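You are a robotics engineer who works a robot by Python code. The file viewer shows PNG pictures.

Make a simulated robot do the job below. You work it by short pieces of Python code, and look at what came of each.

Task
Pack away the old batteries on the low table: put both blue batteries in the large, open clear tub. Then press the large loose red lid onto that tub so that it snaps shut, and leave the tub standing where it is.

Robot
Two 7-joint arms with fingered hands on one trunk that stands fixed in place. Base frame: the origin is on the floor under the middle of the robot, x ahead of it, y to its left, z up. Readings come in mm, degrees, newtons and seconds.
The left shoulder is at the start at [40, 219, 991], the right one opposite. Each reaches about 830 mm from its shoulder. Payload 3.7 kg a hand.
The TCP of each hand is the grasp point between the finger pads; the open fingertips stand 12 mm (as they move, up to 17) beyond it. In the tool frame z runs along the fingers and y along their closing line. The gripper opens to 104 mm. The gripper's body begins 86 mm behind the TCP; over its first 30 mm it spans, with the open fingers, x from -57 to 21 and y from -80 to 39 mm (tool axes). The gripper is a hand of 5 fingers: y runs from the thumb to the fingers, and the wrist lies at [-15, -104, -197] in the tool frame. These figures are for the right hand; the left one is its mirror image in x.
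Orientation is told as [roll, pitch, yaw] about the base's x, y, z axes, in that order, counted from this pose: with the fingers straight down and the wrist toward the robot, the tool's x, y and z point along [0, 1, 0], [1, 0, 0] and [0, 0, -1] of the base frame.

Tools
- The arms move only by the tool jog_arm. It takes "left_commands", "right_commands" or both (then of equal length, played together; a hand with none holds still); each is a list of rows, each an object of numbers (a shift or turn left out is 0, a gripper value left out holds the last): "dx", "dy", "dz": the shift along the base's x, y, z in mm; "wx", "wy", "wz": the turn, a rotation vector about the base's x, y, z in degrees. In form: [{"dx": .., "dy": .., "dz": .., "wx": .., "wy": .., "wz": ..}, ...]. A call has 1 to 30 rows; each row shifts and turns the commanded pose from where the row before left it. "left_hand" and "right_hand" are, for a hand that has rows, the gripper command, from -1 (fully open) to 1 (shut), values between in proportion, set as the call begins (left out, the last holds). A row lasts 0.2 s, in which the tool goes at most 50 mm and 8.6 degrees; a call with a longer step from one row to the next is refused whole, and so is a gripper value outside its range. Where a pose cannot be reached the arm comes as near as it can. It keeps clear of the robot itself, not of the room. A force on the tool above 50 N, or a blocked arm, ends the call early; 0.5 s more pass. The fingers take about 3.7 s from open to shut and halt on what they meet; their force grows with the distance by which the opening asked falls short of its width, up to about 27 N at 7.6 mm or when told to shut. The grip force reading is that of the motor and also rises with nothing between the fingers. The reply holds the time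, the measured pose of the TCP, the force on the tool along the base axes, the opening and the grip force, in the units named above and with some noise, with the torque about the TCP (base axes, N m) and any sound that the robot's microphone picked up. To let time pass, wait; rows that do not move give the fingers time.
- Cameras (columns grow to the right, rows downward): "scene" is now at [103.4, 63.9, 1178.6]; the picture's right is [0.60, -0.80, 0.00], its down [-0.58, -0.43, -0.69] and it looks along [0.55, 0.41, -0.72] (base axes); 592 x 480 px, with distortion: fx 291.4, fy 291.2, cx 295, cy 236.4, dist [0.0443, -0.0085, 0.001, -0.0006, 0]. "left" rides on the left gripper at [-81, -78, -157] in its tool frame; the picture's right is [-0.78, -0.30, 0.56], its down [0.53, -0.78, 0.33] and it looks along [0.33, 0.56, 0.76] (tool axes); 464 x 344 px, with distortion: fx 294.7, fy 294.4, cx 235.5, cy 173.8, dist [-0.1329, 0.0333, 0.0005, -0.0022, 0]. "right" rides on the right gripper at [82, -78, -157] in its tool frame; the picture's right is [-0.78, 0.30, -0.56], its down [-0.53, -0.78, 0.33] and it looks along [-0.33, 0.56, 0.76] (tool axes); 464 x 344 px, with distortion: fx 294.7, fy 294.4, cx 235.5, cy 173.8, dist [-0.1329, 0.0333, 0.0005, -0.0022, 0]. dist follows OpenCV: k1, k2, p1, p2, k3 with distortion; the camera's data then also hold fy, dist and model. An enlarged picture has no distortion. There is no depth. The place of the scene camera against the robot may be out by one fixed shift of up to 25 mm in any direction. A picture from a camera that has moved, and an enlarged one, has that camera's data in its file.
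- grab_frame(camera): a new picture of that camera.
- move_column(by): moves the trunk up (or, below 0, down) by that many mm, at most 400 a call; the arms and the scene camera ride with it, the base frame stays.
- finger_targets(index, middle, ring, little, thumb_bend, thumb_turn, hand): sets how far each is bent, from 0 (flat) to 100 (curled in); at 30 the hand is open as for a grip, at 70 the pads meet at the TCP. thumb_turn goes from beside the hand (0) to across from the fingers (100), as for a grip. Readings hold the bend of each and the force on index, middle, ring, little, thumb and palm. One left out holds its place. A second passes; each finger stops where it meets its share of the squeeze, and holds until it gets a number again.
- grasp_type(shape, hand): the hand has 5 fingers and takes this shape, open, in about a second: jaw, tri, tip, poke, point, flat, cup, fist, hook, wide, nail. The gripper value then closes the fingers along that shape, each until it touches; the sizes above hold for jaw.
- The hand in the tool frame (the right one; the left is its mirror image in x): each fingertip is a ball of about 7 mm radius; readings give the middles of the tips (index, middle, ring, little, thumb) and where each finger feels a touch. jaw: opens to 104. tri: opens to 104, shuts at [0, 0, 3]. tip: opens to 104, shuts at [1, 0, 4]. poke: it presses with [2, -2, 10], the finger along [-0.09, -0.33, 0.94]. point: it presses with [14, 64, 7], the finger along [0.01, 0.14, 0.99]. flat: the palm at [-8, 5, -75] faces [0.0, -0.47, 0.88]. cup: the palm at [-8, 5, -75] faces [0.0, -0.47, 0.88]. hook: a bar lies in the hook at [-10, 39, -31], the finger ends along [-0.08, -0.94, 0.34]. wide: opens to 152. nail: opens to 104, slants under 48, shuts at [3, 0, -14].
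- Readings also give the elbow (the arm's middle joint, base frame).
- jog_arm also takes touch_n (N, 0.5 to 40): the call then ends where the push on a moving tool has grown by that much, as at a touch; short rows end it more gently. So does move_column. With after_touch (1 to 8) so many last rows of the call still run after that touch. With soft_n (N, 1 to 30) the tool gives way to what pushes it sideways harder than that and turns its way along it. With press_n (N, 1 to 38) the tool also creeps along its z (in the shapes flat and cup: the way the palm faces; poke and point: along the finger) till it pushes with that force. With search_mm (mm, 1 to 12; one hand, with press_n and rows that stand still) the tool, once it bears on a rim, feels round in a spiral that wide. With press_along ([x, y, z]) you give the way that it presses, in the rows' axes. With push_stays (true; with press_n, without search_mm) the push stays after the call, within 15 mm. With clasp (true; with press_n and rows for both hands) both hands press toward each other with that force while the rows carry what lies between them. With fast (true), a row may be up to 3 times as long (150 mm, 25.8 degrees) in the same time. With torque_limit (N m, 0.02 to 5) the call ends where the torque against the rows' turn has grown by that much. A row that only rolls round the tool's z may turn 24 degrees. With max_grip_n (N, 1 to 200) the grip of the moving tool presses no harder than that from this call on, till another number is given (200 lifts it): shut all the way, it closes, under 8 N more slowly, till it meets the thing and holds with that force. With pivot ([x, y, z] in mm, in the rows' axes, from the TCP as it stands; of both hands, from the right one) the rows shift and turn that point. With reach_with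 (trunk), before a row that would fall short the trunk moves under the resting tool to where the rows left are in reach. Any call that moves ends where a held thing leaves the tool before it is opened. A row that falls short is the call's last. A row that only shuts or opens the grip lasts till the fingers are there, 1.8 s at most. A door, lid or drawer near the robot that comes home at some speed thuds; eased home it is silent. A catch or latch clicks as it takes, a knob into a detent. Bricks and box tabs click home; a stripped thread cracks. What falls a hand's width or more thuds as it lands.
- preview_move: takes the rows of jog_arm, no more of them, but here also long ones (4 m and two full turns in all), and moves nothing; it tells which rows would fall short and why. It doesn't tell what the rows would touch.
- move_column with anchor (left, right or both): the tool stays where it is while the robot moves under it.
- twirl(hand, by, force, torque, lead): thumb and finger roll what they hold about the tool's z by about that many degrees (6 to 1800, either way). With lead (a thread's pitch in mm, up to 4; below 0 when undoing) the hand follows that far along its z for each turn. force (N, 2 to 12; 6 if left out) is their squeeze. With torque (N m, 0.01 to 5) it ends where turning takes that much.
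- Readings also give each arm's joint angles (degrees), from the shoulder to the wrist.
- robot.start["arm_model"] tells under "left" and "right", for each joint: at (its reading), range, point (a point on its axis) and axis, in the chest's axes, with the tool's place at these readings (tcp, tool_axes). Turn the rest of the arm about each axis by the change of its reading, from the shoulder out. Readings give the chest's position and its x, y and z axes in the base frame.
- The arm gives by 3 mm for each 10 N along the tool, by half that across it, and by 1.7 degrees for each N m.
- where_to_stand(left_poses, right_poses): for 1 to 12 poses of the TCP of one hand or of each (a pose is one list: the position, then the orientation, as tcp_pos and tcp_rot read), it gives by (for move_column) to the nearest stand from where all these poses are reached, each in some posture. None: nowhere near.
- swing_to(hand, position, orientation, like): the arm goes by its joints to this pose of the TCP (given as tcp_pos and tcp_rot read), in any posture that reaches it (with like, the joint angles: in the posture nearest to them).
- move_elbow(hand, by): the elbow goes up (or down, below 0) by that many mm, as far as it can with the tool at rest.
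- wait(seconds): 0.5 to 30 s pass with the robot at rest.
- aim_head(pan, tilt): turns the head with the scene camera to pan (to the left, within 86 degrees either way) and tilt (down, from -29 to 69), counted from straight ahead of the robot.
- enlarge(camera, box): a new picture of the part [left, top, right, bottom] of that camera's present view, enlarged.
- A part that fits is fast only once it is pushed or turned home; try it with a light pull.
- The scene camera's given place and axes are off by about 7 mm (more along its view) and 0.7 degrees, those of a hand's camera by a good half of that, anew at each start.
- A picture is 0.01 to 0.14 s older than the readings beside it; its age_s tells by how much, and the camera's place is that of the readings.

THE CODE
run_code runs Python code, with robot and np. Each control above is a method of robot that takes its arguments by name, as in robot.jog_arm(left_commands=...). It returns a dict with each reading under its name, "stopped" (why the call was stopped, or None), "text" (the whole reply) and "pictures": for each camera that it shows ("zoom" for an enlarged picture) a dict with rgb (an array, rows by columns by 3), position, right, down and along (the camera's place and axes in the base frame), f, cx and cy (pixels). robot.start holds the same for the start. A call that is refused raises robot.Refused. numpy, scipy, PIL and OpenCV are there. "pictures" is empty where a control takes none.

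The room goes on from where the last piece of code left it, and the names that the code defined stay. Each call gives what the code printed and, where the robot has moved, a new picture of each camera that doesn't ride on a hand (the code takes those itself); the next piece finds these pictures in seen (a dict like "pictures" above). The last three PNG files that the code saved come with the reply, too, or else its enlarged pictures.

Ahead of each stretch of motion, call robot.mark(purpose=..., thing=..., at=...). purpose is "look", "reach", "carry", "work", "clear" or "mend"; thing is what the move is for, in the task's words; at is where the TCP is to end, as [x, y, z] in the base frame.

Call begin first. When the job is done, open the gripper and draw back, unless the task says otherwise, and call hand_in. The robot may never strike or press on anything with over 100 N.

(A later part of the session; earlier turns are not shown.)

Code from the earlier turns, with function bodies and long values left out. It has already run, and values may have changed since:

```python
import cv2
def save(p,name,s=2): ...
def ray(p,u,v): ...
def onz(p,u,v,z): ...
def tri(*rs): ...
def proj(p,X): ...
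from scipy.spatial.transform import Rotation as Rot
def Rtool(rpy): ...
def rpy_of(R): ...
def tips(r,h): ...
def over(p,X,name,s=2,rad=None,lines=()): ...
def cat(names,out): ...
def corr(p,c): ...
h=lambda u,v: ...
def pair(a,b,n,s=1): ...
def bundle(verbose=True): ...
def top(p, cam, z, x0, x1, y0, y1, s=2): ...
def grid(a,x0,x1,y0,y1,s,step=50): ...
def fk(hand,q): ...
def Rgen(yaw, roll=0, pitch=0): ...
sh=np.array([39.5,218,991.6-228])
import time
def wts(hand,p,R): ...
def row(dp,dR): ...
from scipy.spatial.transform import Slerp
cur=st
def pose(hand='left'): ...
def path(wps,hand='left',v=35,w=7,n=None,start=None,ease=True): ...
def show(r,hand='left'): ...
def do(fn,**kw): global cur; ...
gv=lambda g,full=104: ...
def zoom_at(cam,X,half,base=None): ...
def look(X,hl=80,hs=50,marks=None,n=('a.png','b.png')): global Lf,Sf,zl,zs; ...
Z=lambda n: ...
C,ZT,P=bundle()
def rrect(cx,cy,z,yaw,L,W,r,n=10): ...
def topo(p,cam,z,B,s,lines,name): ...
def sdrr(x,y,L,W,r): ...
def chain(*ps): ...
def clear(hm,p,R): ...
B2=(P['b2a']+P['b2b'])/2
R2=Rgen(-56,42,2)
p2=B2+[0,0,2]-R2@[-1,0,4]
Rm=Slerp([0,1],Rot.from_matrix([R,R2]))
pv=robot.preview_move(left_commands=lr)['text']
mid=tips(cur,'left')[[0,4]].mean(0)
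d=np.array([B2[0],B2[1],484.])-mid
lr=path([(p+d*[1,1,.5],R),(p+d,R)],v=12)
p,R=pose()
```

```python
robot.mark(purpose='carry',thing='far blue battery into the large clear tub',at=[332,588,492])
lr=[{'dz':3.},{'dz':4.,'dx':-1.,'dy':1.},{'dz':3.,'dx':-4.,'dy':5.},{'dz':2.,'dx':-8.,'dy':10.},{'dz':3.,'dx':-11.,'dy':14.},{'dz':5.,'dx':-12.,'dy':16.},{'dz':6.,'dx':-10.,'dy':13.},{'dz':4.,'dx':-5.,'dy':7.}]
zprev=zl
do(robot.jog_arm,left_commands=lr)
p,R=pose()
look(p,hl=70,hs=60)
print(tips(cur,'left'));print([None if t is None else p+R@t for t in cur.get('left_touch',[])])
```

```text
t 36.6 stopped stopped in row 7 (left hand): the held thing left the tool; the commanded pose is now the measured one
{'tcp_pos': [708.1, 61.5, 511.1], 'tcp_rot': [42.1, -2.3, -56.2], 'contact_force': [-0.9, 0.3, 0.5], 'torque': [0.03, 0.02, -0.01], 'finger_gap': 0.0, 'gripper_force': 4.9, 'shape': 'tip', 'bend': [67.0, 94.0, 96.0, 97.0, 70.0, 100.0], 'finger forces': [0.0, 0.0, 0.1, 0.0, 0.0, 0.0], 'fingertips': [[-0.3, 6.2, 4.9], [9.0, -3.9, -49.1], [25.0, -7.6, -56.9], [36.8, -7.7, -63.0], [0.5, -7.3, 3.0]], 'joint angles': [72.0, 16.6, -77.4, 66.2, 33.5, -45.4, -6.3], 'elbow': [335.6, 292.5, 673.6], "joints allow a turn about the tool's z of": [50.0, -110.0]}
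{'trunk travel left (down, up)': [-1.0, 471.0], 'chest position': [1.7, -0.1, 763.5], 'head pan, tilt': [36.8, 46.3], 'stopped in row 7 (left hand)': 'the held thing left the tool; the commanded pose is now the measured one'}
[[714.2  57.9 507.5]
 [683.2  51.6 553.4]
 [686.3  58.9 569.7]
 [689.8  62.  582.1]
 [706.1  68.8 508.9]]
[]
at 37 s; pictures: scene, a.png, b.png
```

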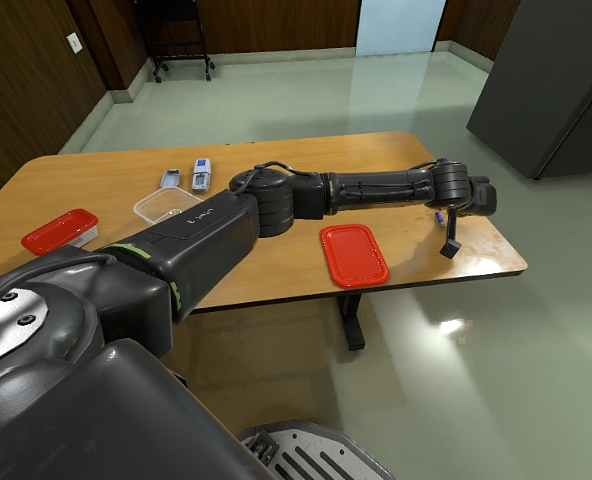

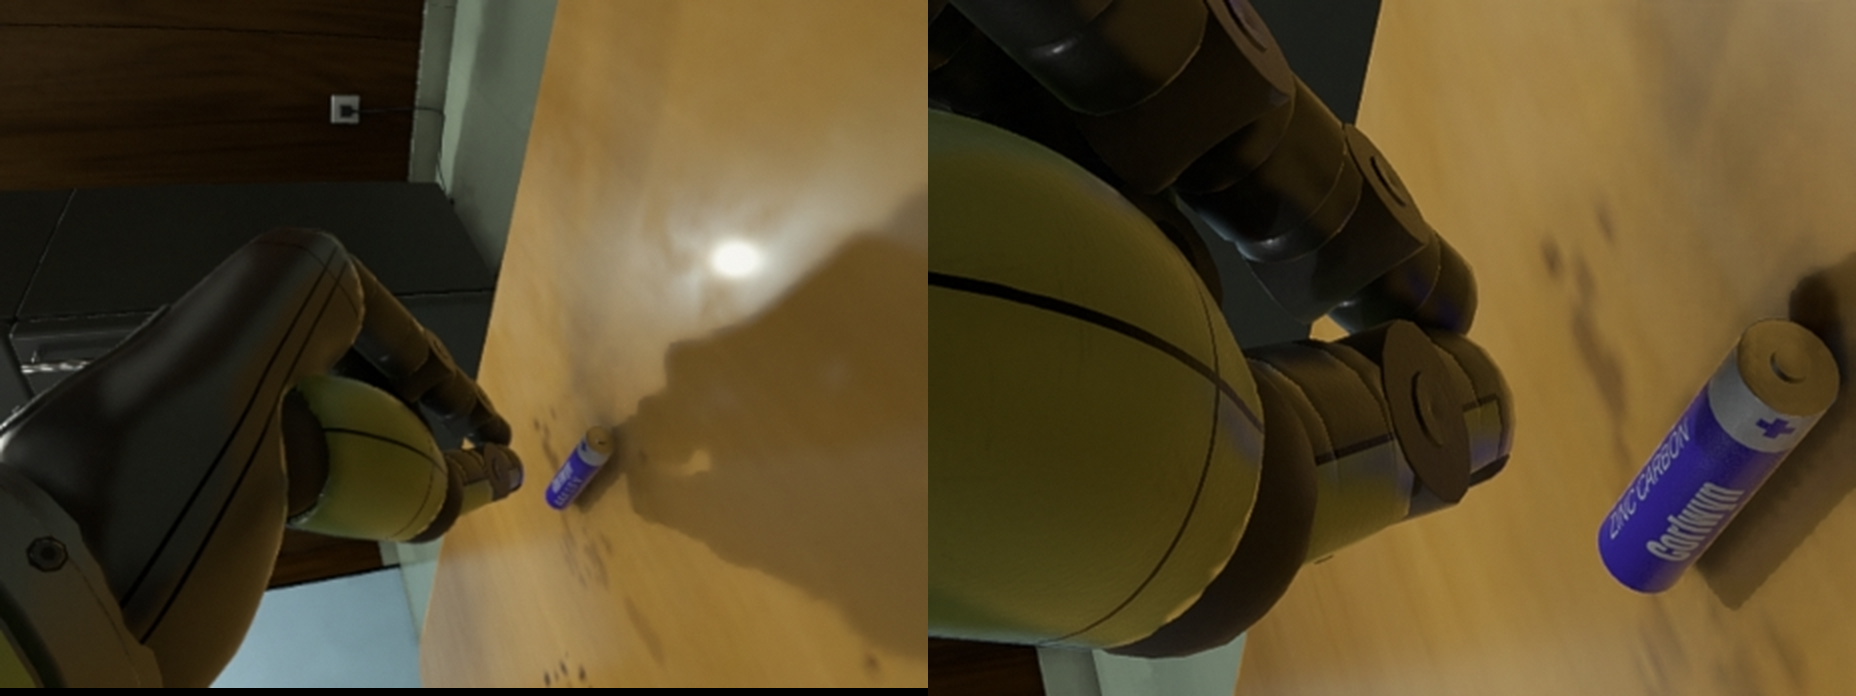

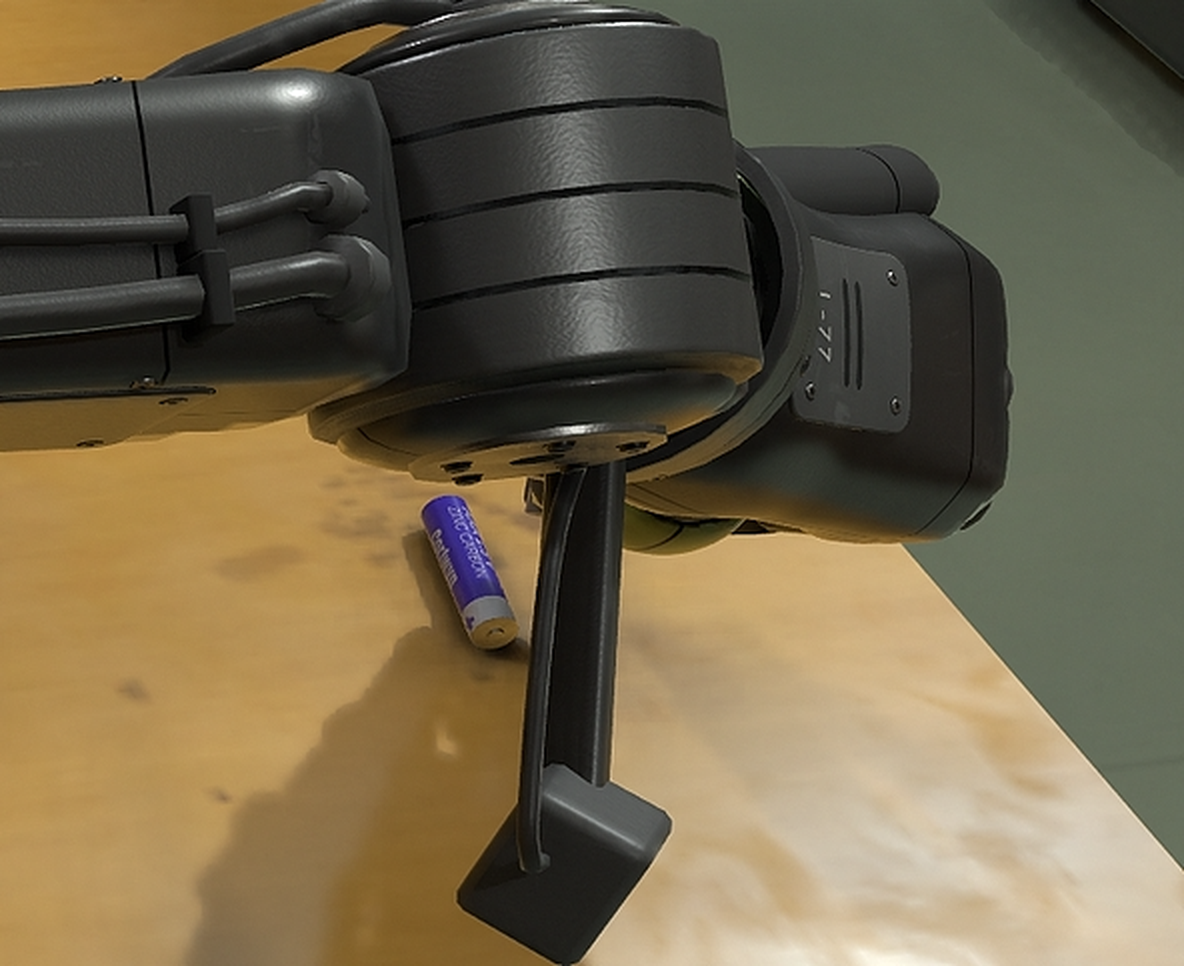

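```python
def blue(p,cam):
    a=p['rgb'].astype(int);m=((a[...,2]>a[...,1]+35)&(a[...,2]>a[...,0]+15)).astype(np.uint8)
    n,lab,stt,cen=cv2.connectedComponentsWithStats(cv2.dilate(m,np.ones((3,3),np.uint8)))
    return [(int(stt[i,4]),onz(corr(p,C[cam]),*cen[i],ZT+5.2)) for i in range(1,n) if stt[i,4]>12]
print(blue(Sf,'scene'),blue(seen['scene'],'scene'))
for i in range(3):
    r=robot.grab_frame(camera='scene');print(r.get('t'),blue(r['pictures']['scene'],'scene'));time.sleep(0.2)
save(r['pictures']['scene'],'a.png');save(robot.grab_frame(camera='left')['pictures']['left'],'b.png')
```

```text
[(89, array([535.3, 730.4, 479.6])), (62, array([712.1,  79. , 479.6]))] [(87, array([535.7, 730.7, 479.6])), (62, array([707.3,  85.3, 479.6]))]
None [(88, array([535.3, 730.7, 479.6])), (66, array([696.7, 102.9, 479.6]))]
None [(88, array([535.3, 730.7, 479.6])), (66, array([696.7, 102.9, 479.6]))]
None [(89, array([535.1, 730.5, 479.6])), (66, array([696.7, 102.9, 479.6]))]
at 40 s; pictures: a.png, b.png
```

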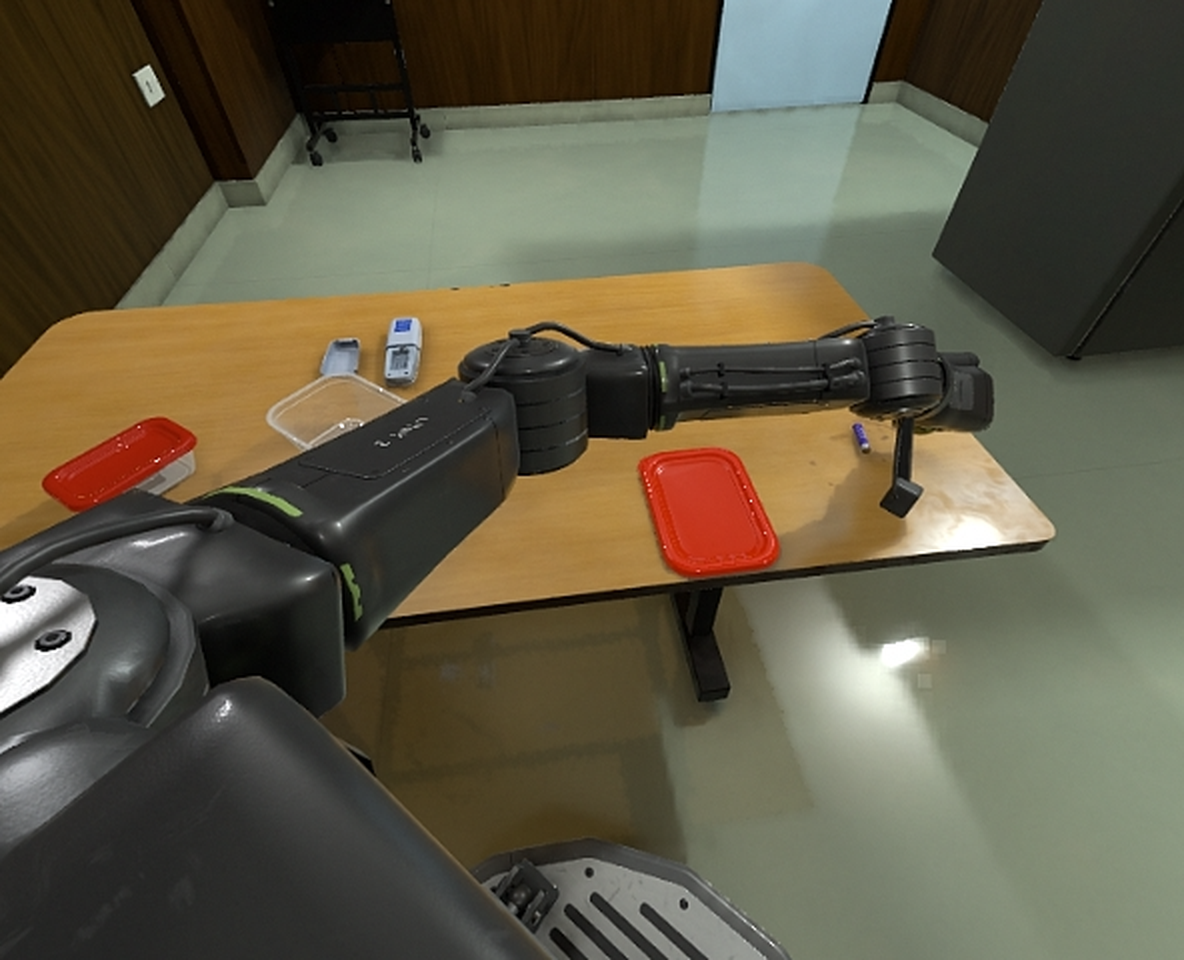

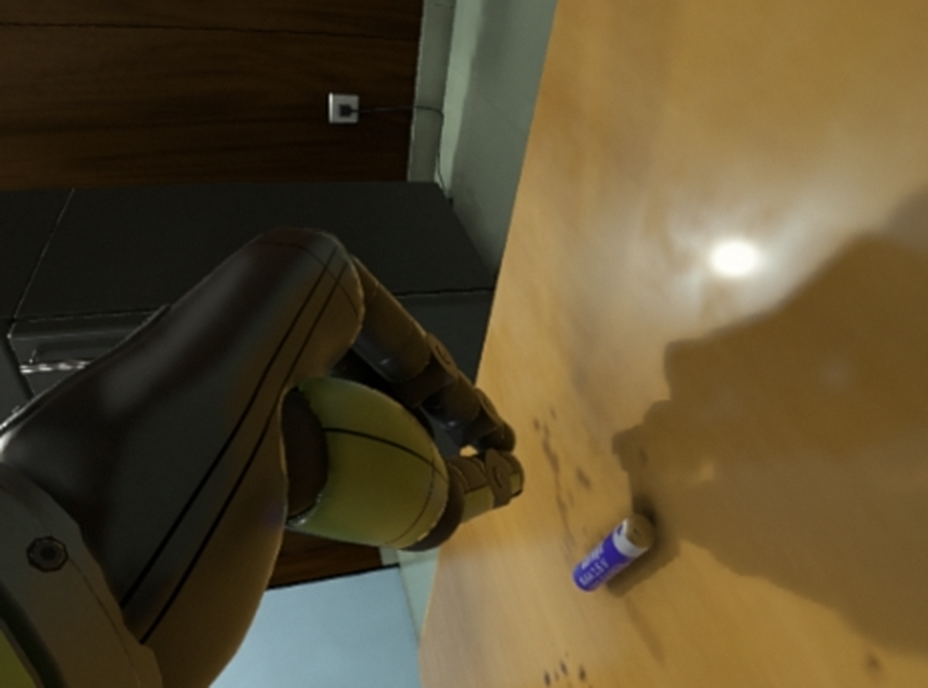

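```python
robot.mark(purpose='mend',thing='far blue battery, slipped onto the table',at=[694,102,468])
do(robot.grasp_type,shape='nail',hand='left')
S=robot.grab_frame(camera='scene')['pictures']['scene'];print(blue(S,'scene'))
time.sleep(0.5)
S=robot.grab_frame(camera='scene')['pictures']['scene'];bb=blue(S,'scene');print(bb)
look(bb[-1][1],hl=60,hs=50)
```

```text
t 41.1 stopped None
{'tcp_pos': [708.4, 61.4, 511.0], 'tcp_rot': [42.0, -2.1, -56.3], 'contact_force': [0.3, -0.3, 0.6], 'torque': [-0.02, -0.03, 0.01], 'finger_gap': 98.9, 'gripper_force': 0.1, 'shape': 'nail', 'bend': [31.0, 93.0, 95.0, 96.0, 32.0, 97.0], 'finger forces': [0.1, 0.0, 0.0, 0.0, 0.0, 0.0], 'fingertips': [[-0.9, 56.9, 3.8], [8.0, -3.4, -47.9], [25.0, -7.5, -56.0], [37.8, -8.1, -61.4], [0.1, -57.2, 2.3]], 'joint angles': [72.1, 16.5, -77.4, 66.0, 33.7, -45.5, -6.4], 'elbow': [334.5, 290.6, 671.7]}
{'trunk travel left (down, up)': [-1.0, 471.0], 'chest position': [1.8, -0.3, 763.5], 'head pan, tilt': [36.7, 46.3]}
[(89, array([535.1, 730.5, 479.6])), (45, array([692.8, 100.2, 479.6]))]
[(87, array([535.6, 730.8, 479.6])), (45, array([692.8, 100.2, 479.6]))]
at 41 s; pictures: scene, a.png, b.png
```

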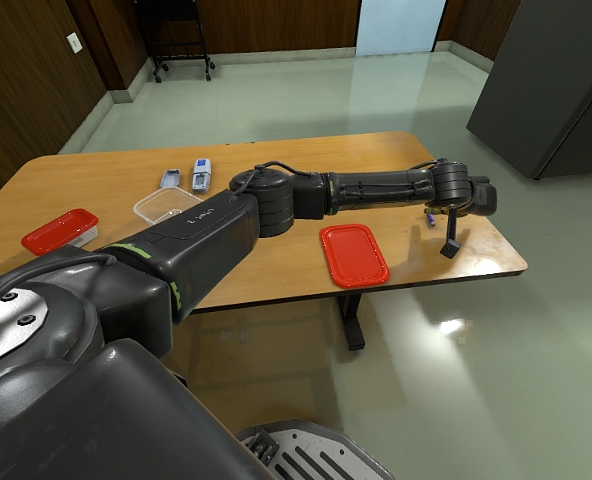

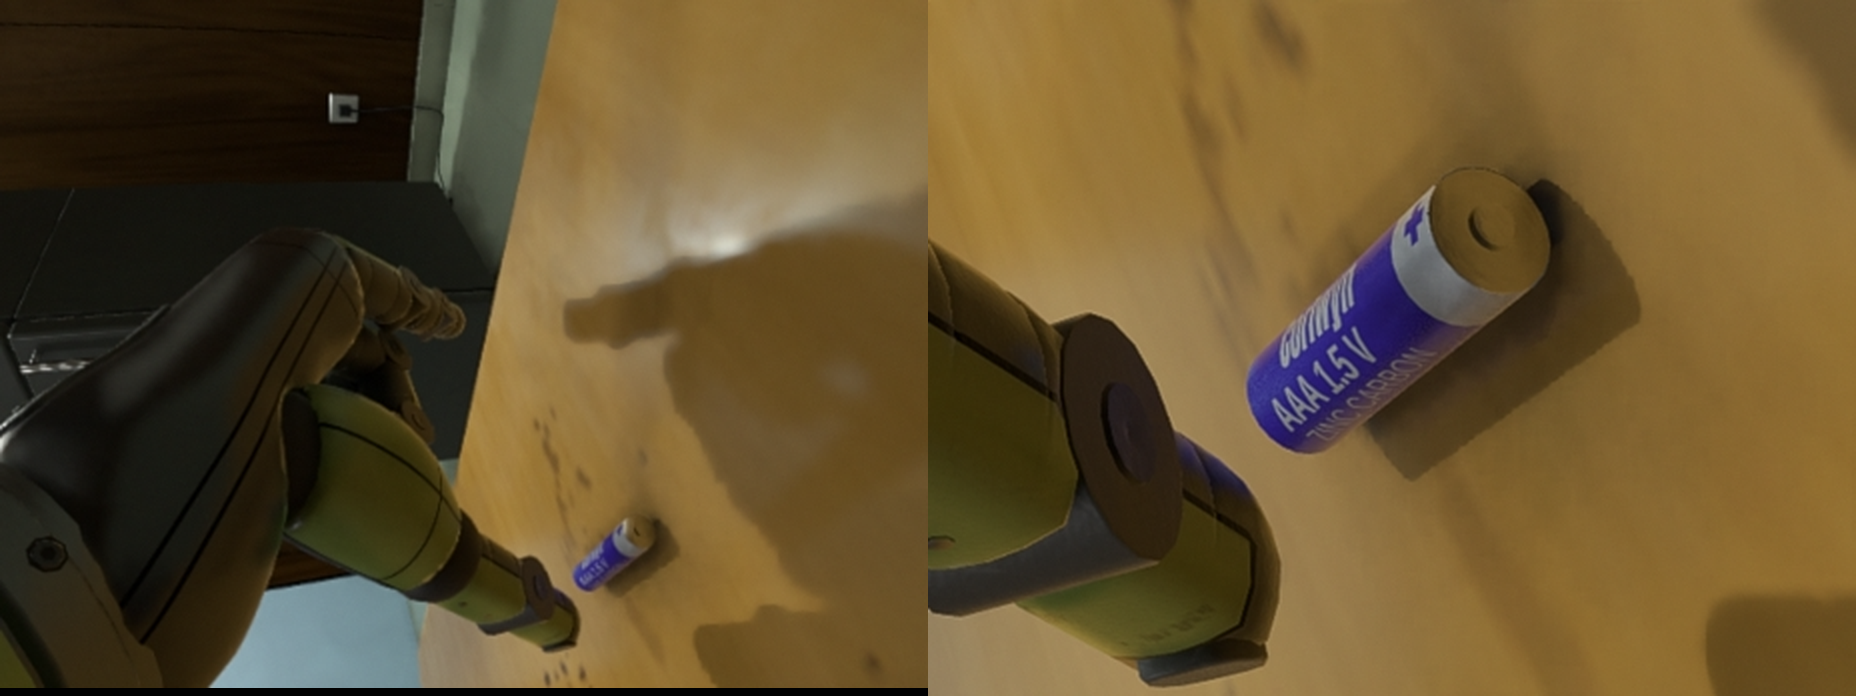

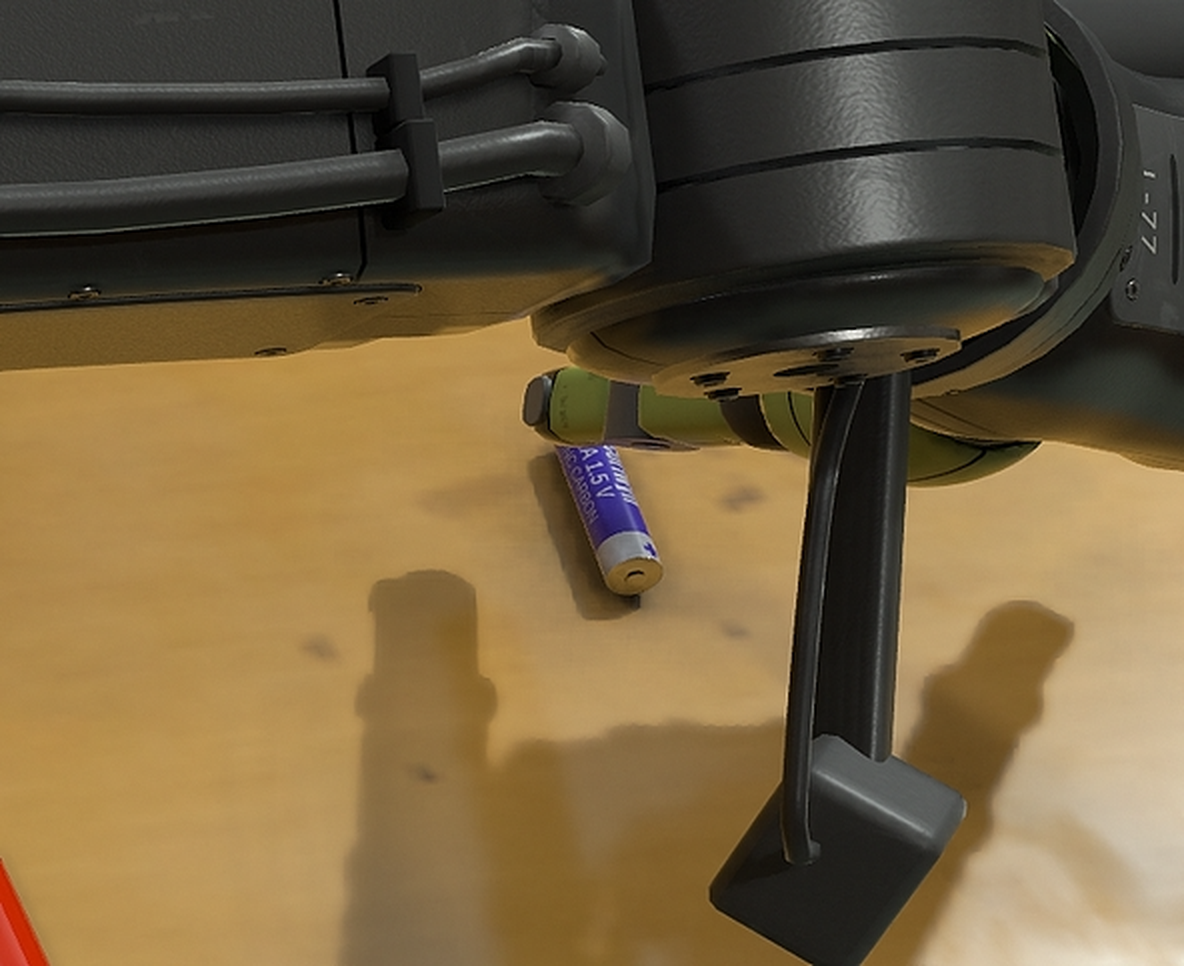

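```python
cl,cs=corr(zl,C['left']),corr(zs,C['scene'])
e_p=onz(cl,*h(1486-928,229),ZT+5.2);e_ps=onz(cs,*h(635,574),ZT+5.2);e_m=onz(cl,*h(1297-928,402),ZT+5.2);e_ms=onz(cs,*h(584,455),ZT+5.2)
print(e_p,e_ps,e_m,np.linalg.norm(e_m-e_p),tri(ray(cl,*h(1486-928,229)),ray(cs,*h(635,574))))
an=np.degrees(np.arctan2(*(e_m-e_p)[[1,0]]));print(an,np.degrees(np.arctan2(*(e_ms-e_ps)[[1,0]])))
B2=(e_p+e_ps)/2+21.6*np.array([np.cos(np.radians(an)),np.sin(np.radians(an)),0]);print(B2)
for dy in (0,3):
  for ro in (0,3,5,7,9):
    R2=Rgen(an-90+dy,ro,0);p2=B2+[0,0,2]-R2@[-3,-1,-14.5]
    print(dy,ro,np.linalg.norm(p2+R2@[15,-104,-197]-sh),robot.preview_move(left_commands=path([(p2+[0,0,30],R2),(p2,R2)]))['text'].split('\n')[0])
```

```text
[673.3  86.7 479.6] [672.3  86.8 479.6] [708.7 110.3 479.6] 42.51701909105555 (array([672.7,  86.7, 479.6]), [0.34353897907203906, 0.34353897907191433])
33.69770878669885 35.0051875640892
[690.8  98.7 479.6]
0 0 617.6281801910982 left hand would fall short: row 8, 9 (row 8: the arm is stretched; short by 7.0 mm and 0.0 degrees; no clear posture reaches the last pose from here; it does with the tool turned by [17.0, -25.0, 0.0] degrees about the base axes; with reach_with the robot looks for a place from which the rows are in reach)
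0 3 609.8888310161345 every row is in reach
0 5 604.7929410861243 every row is in reach
0 7 599.7568611744917 every row is in reach
0 9 594.7883234852246 every row is in reach
3 0 612.8418706532757 every row is in reach
3 3 605.4329874180207 every row is in reach
3 5 600.5630837372754 every row is in reach
3 7 595.7572748862124 every row is in reach
3 9 591.0230502864767 every row is in reach
at 41 s; pictures: scene
```

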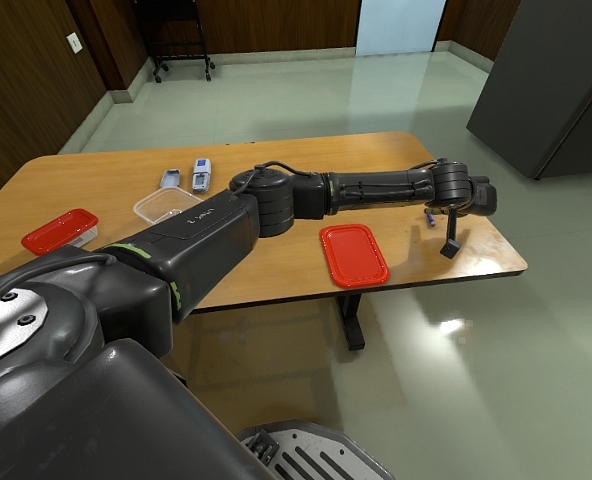

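```python
R2=Rgen(an-90+2,6,0);p2=B2-R2@[-2.5,-1,-14.5];p2[2]=472.5
robot.mark(purpose='mend',thing='far blue battery, slipped onto the table',at=[float(p2[0]),float(p2[1]),468])
lr=path([(p2+[0,0,30],R2)],n=12)
assert robot.preview_move(left_commands=lr)['text'].startswith('every')
do(robot.jog_arm,left_commands=lr,left_hand=gv(24))
assert cur['left_finger_gap']<28
p,R=pose();mid=tips(cur,'left')[[0,4]].mean(0);print(mid,B2)
do(robot.jog_arm,left_commands=path([(p2,R2)],v=10))
look(B2,marks=np.vstack([tips(cur,'left')[[0,4]],e_p,e_m]));print(tips(cur,'left'))
```

```text
t 43.8 stopped None
{'tcp_pos': [693.8, 99.6, 503.7], 'tcp_rot': [6.0, 0.1, -54.5], 'contact_force': [0.0, 0.2, 0.1], 'torque': [0.0, -0.03, 0.0], 'finger_gap': 24.9, 'gripper_force': 0.0, 'shape': 'nail', 'bend': [72.0, 93.0, 95.0, 96.0, 50.0, 100.0], 'finger forces': [0.0, 0.0, 0.0, 0.0, 0.0, 0.1], 'fingertips': [[-1.6, 18.9, -13.9], [8.0, -3.4, -47.9], [25.0, -7.5, -56.0], [36.0, -8.4, -62.4], [-1.4, -20.2, -16.4]], 'joint angles': [76.2, 11.7, -62.8, 35.5, 81.0, -59.2, -41.4], 'elbow': [345.4, 264.2, 700.0], "joints allow a turn about the tool's z of": [10.0, -110.0]}
{'trunk travel left (down, up)': [-1.0, 471.0], 'chest position': [1.9, -0.2, 763.5], 'head pan, tilt': [36.7, 46.3]}
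[690.9  98.3 518.6] [690.8  98.7 479.6]
t 45.3 stopped None
{'tcp_pos': [695.7, 100.3, 470.6], 'tcp_rot': [6.0, 0.0, -54.0], 'contact_force': [0.4, -0.1, 0.3], 'torque': [-0.01, 0.06, 0.0], 'finger_gap': 24.9, 'gripper_force': 0.0, 'shape': 'nail', 'bend': [72.0, 93.0, 95.0, 96.0, 50.0, 100.0], 'finger forces': [0.1, 0.1, 0.0, 0.0, 0.0, 0.1], 'fingertips': [[-1.6, 18.9, -13.9], [8.0, -3.4, -47.9], [25.0, -7.5, -56.0], [36.0, -8.4, -62.4], [-1.4, -20.2, -16.4]], 'joint angles': [73.8, 10.1, -62.1, 31.9, 80.7, -56.4, -44.1], 'elbow': [343.0, 257.8, 685.4], "joints allow a turn about the tool's z of": [0.0, -100.0]}
{'trunk travel left (down, up)': [-1.0, 471.0], 'chest position': [1.9, -0.2, 763.5], 'head pan, tilt': [36.7, 46.3]}
[[704.3  83.2 484.3]
 [696.1 104.8 519.1]
 [706.7 117.5 528.9]
 [714.5 124.3 536.4]
 [681.3 114.8 486.8]]
at 45 s; pictures: scene, a.png, b.png
```

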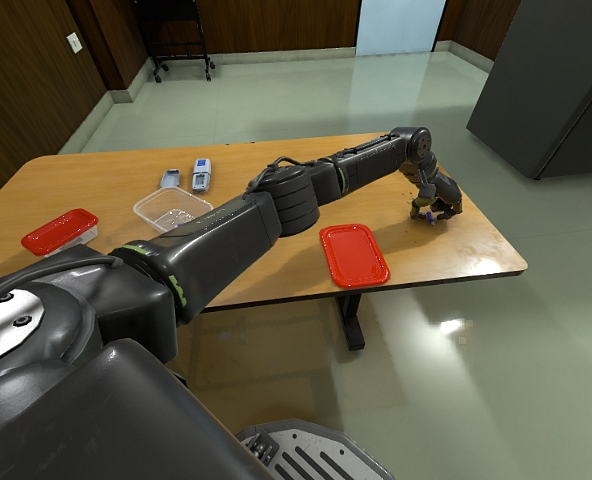

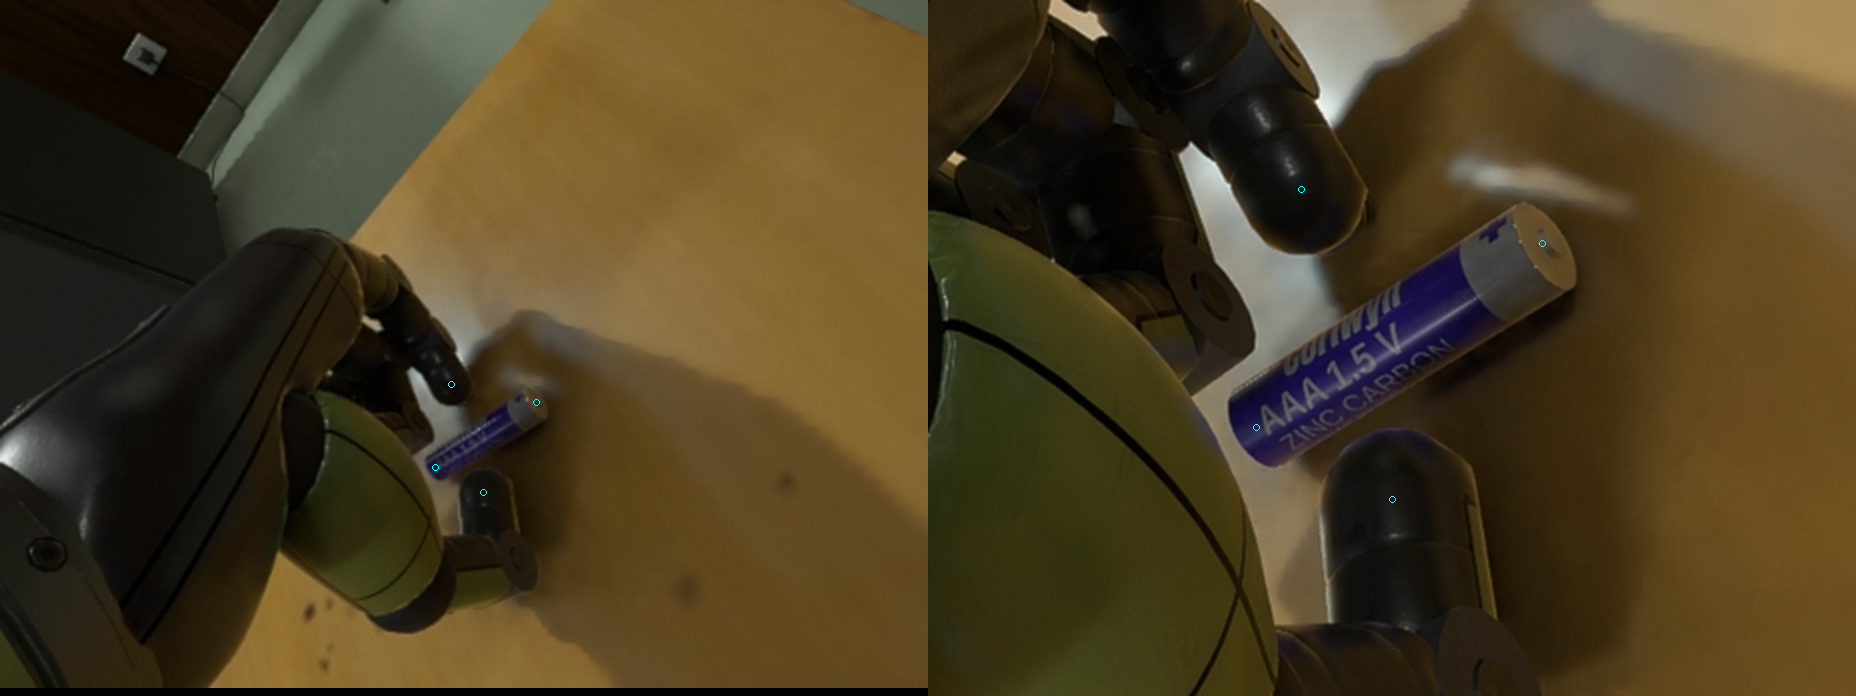

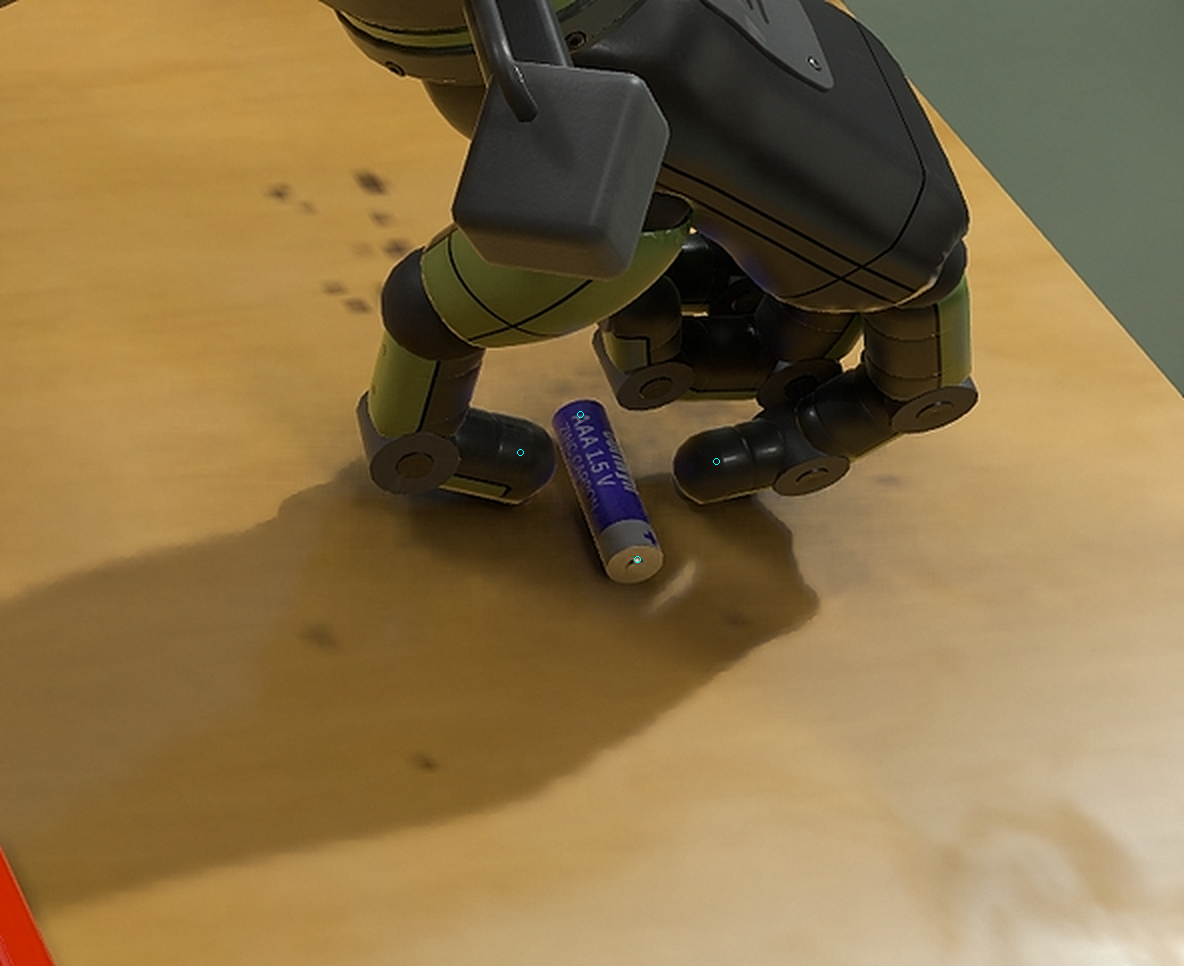

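```python
do(robot.jog_arm,left_commands=Z(5),press_n=3,press_along=[0,0,-1])
if cur['left_finger forces'][0]+cur['left_finger forces'][4]<1.5:
    do(robot.jog_arm,left_commands=Z(3),press_n=3,press_along=[0,0,-1])
do(robot.jog_arm,left_commands=Z(5),press_n=3,press_along=[0,0,-1],left_hand=1,max_grip_n=5)
look(B2)
p,R=pose();print(tips(cur,'left'));print([None if t is None else p+R@t for t in cur.get('left_touch',[])])
```

```text
t 46.6 stopped None
{'tcp_pos': [696.0, 100.2, 467.8], 'tcp_rot': [5.9, -0.1, -54.0], 'contact_force': [0.6, 0.3, 2.5], 'mean force': [-0.3, 0.08, 1.01], 'torque': [-0.05, -0.02, -0.01], 'finger_gap': 25.1, 'gripper_force': 0.1, 'shape': 'nail', 'bend': [72.0, 93.0, 95.0, 96.0, 50.0, 100.0], 'finger forces': [2.9, 0.0, 0.0, 0.0, 0.1, 0.1], 'fingertips': [[-3.3, 17.0, -14.6], [8.0, -3.4, -47.9], [25.0, -7.5, -56.0], [36.0, -8.4, -62.4], [-1.4, -20.2, -16.4]], 'touch': [[-6.2, 14.4, -8.0], None, None, None, None], 'joint angles': [73.6, 9.7, -61.9, 31.1, 80.8, -56.1, -44.8], 'elbow': [344.7, 256.1, 683.8], "joints allow a turn about the tool's z of": [0.0, -100.0]}
{'trunk travel left (down, up)': [-1.0, 471.0], 'chest position': [1.6, -0.2, 763.5], 'head pan, tilt': [36.7, 46.3]}
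t 49.1 stopped None
{'tcp_pos': [696.3, 100.6, 469.0], 'tcp_rot': [6.2, -0.1, -54.1], 'contact_force': [0.8, -0.1, 4.3], 'mean force': [0.23, 0.19, 2.71], 'torque': [-0.06, 0.0, 0.03], 'finger_gap': 6.2, 'gripper_force': 5.1, 'shape': 'nail', 'bend': [76.0, 99.0, 100.0, 100.0, 50.0, 100.0], 'finger forces': [8.8, 0.0, 0.1, 0.1, 5.4, 0.1], 'fingertips': [[-3.5, 6.3, -13.8], [7.8, -4.1, -57.0], [25.7, -5.7, -62.9], [35.8, -6.8, -68.8], [-2.7, -13.9, -15.7]], 'touch': [[-3.9, 3.1, -10.4], None, None, None, [-3.1, -9.3, -13.9]], 'joint angles': [73.5, 9.9, -61.9, 31.4, 80.7, -56.1, -44.6], 'elbow': [346.7, 254.5, 686.2], "joints allow a turn about the tool's z of": [0.0, -100.0]}
{'trunk travel left (down, up)': [-1.0, 471.0], 'chest position': [1.5, -0.3, 763.5], 'head pan, tilt': [36.7, 46.3]}
[[696.   92.6 482.4]
 [695.1 104.9 526.5]
 [708.1 116.3 534.3]
 [715.  122.7 541.3]
 [684.6 109.3 484.3]]
[array([694.1,  95.2, 478.9]), None, None, None, array([687.1, 105.5, 482.5])]
at 49 s; pictures: scene, a.png, b.png
```

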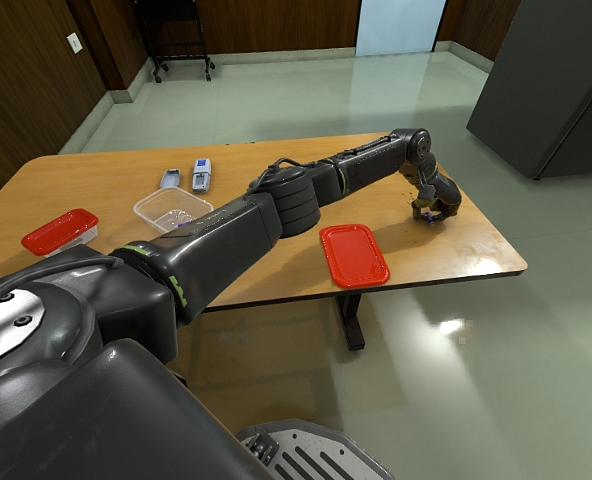

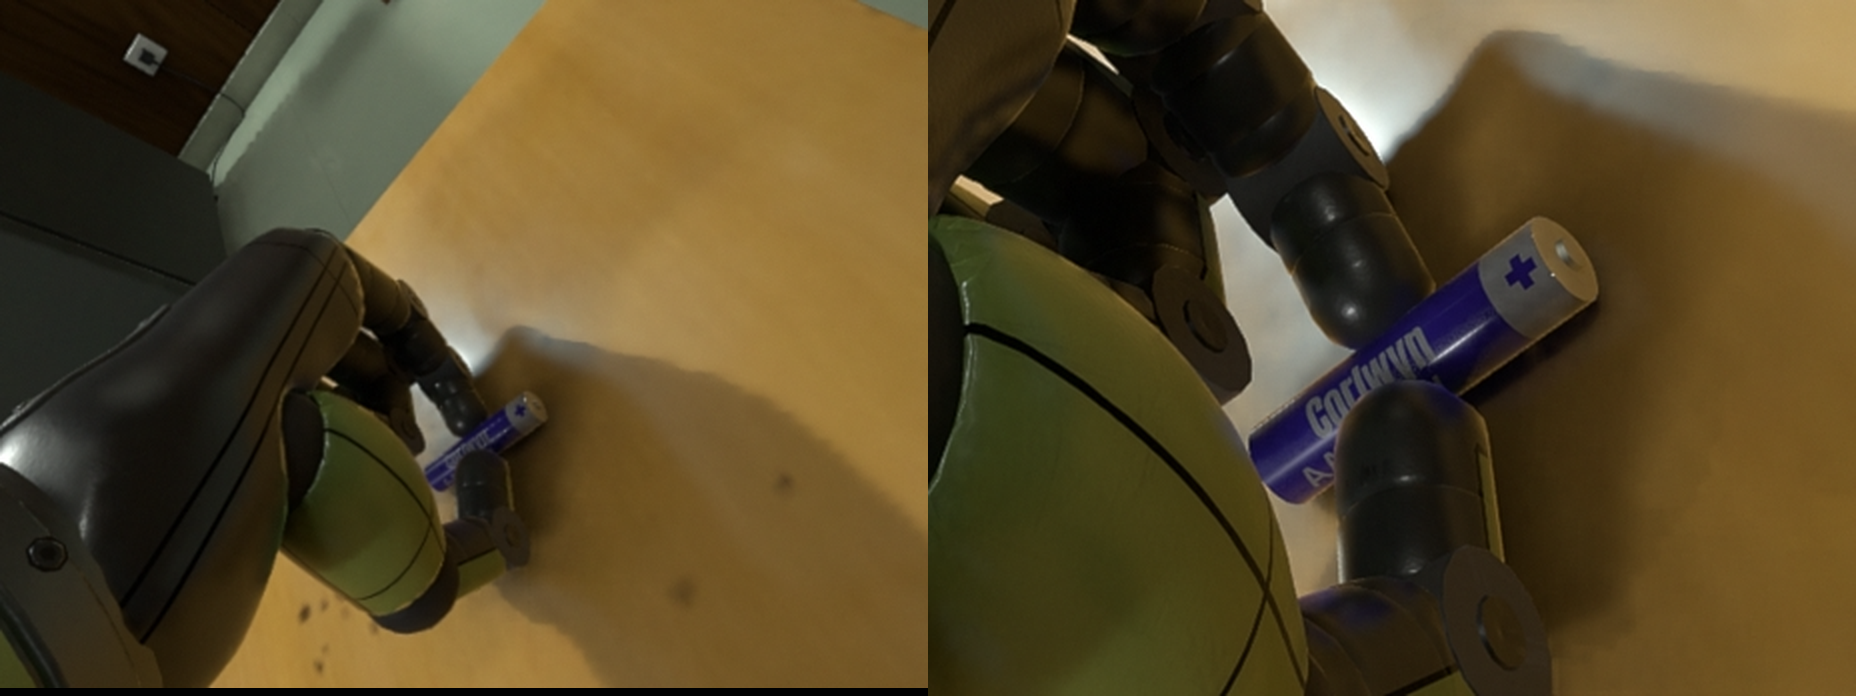

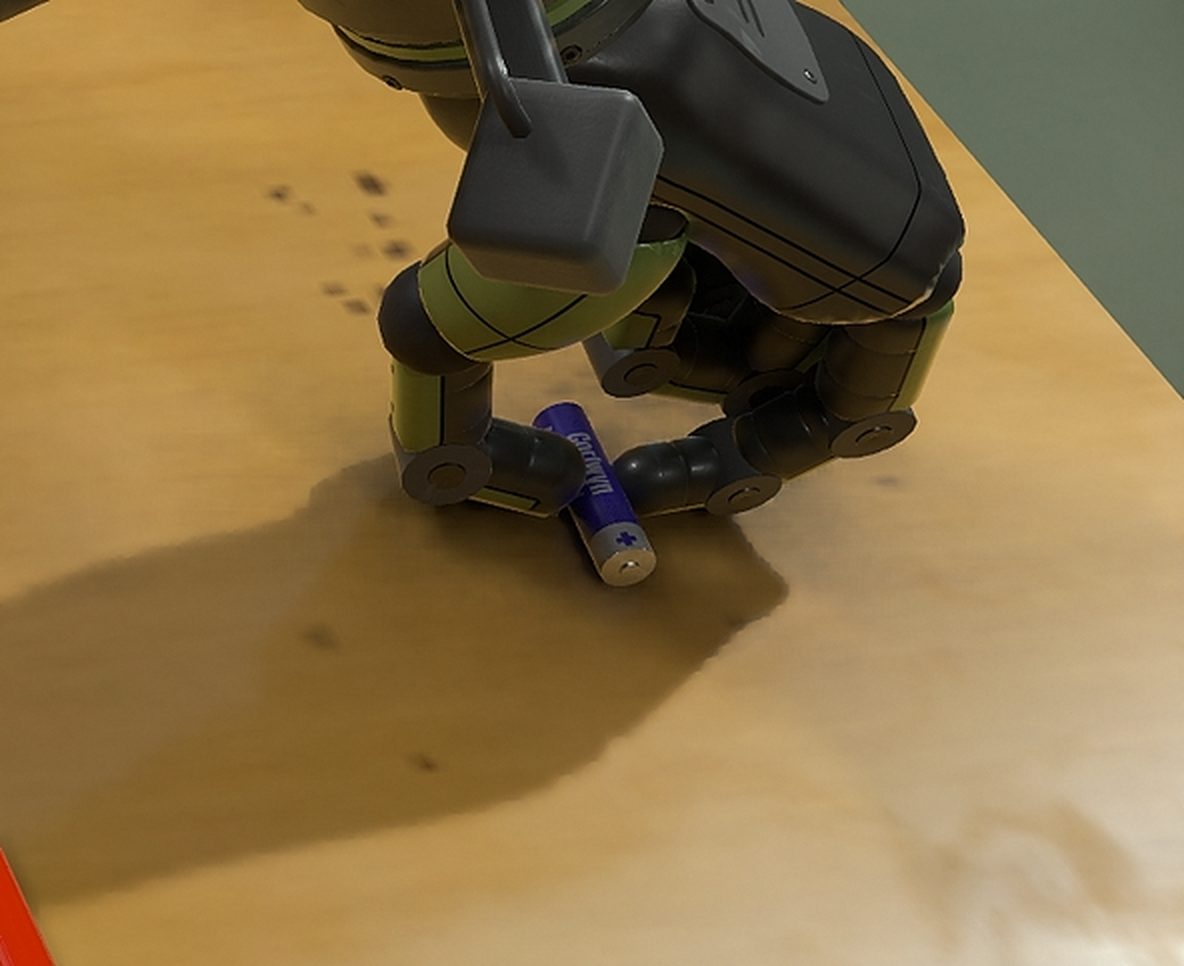

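```python
p,R=pose();pt=np.array([330,576,482.]);Rt=Rgen(64)
robot.mark(purpose='carry',thing='far blue battery into the large clear tub',at=list(map(float,pt)))
lr=[{'dz':5.},{'dz':8.},{'dz':8.}]+path([([640,235,497],Rgen(-22,4)),([535,380,503],Rgen(12,2)),([440,480,552],Rgen(38)),([352,560,556],Rgen(59)),([330,576,533],Rt)],start=(p+[0,0,21],R),v=30,w=6.5)
pv=robot.preview_move(left_commands=lr)['text'];print(len(lr),pv);assert pv.startswith('every')
do(robot.jog_arm,left_commands=lr)
if not cur['stopped'] and cur['left_finger forces'][0]>2:
    do(robot.jog_arm,left_commands=path([(pt,Rt)],v=12),touch_n=3)
look(pose()[0]+[0,0,15],hl=130,hs=70)
```

```text
26 every row is in reach
left fingertips at the last pose, as now bent (base frame): [[336.0, 581.0, 543.0], [321.0, 577.0, 586.0], [305.0, 583.0, 592.0], [294.0, 586.0, 598.0], [326.0, 563.0, 545.0]]
t 54.8 stopped None
{'tcp_pos': [328.8, 578.1, 529.8], 'tcp_rot': [-0.3, -0.1, 63.9], 'contact_force': [0.8, -0.5, -0.4], 'torque': [0.02, -0.01, 0.0], 'finger_gap': 4.7, 'gripper_force': 5.0, 'shape': 'nail', 'bend': [76.0, 100.0, 100.0, 100.0, 50.0, 100.0], 'finger forces': [5.5, 0.0, 0.0, 0.0, 5.5, 0.1], 'fingertips': [[-3.5, 6.3, -13.8], [7.6, -3.1, -56.7], [25.0, -5.2, -63.9], [37.7, -5.7, -68.8], [-2.7, -15.2, -14.8]], 'touch': [[-1.4, -0.4, -10.1], None, None, None, [-2.2, -8.6, -12.5]], 'joint angles': [50.2, 106.1, -65.9, 116.3, 53.7, -67.4, 90.0], 'elbow': [-7.9, 528.0, 814.7], "joints allow a turn about the tool's z of": [40.0, -60.0]}
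{'trunk travel left (down, up)': [-1.0, 471.0], 'chest position': [-0.3, 0.8, 762.6], 'head pan, tilt': [36.7, 46.3]}
t 57.7 stopped None
{'tcp_pos': [331.6, 575.0, 482.9], 'tcp_rot': [0.3, 0.0, 64.4], 'contact_force': [-0.7, 0.5, -0.5], 'torque': [0.02, 0.0, 0.04], 'finger_gap': 4.7, 'gripper_force': 5.2, 'shape': 'nail', 'bend': [76.0, 100.0, 100.0, 100.0, 50.0, 100.0], 'finger forces': [5.6, 0.1, 0.0, 0.0, 5.6, 0.0], 'fingertips': [[-3.5, 6.3, -13.8], [7.6, -3.1, -56.7], [25.0, -5.2, -63.9], [37.7, -5.7, -68.8], [-2.7, -15.2, -14.8]], 'touch': [[-0.7, 0.2, -10.6], None, None, None, [-2.5, -8.8, -13.0]], 'joint angles': [46.9, 101.9, -70.5, 114.3, 47.2, -64.4, 96.4], 'elbow': [11.2, 532.1, 800.2], "joints allow a turn about the tool's z of": [40.0, -110.0]}
{'trunk travel left (down, up)': [-1.0, 471.0], 'chest position': [-0.2, 0.9, 762.6], 'head pan, tilt': [36.7, 46.3]}
at 58 s; pictures: scene, a.png, b.png
```

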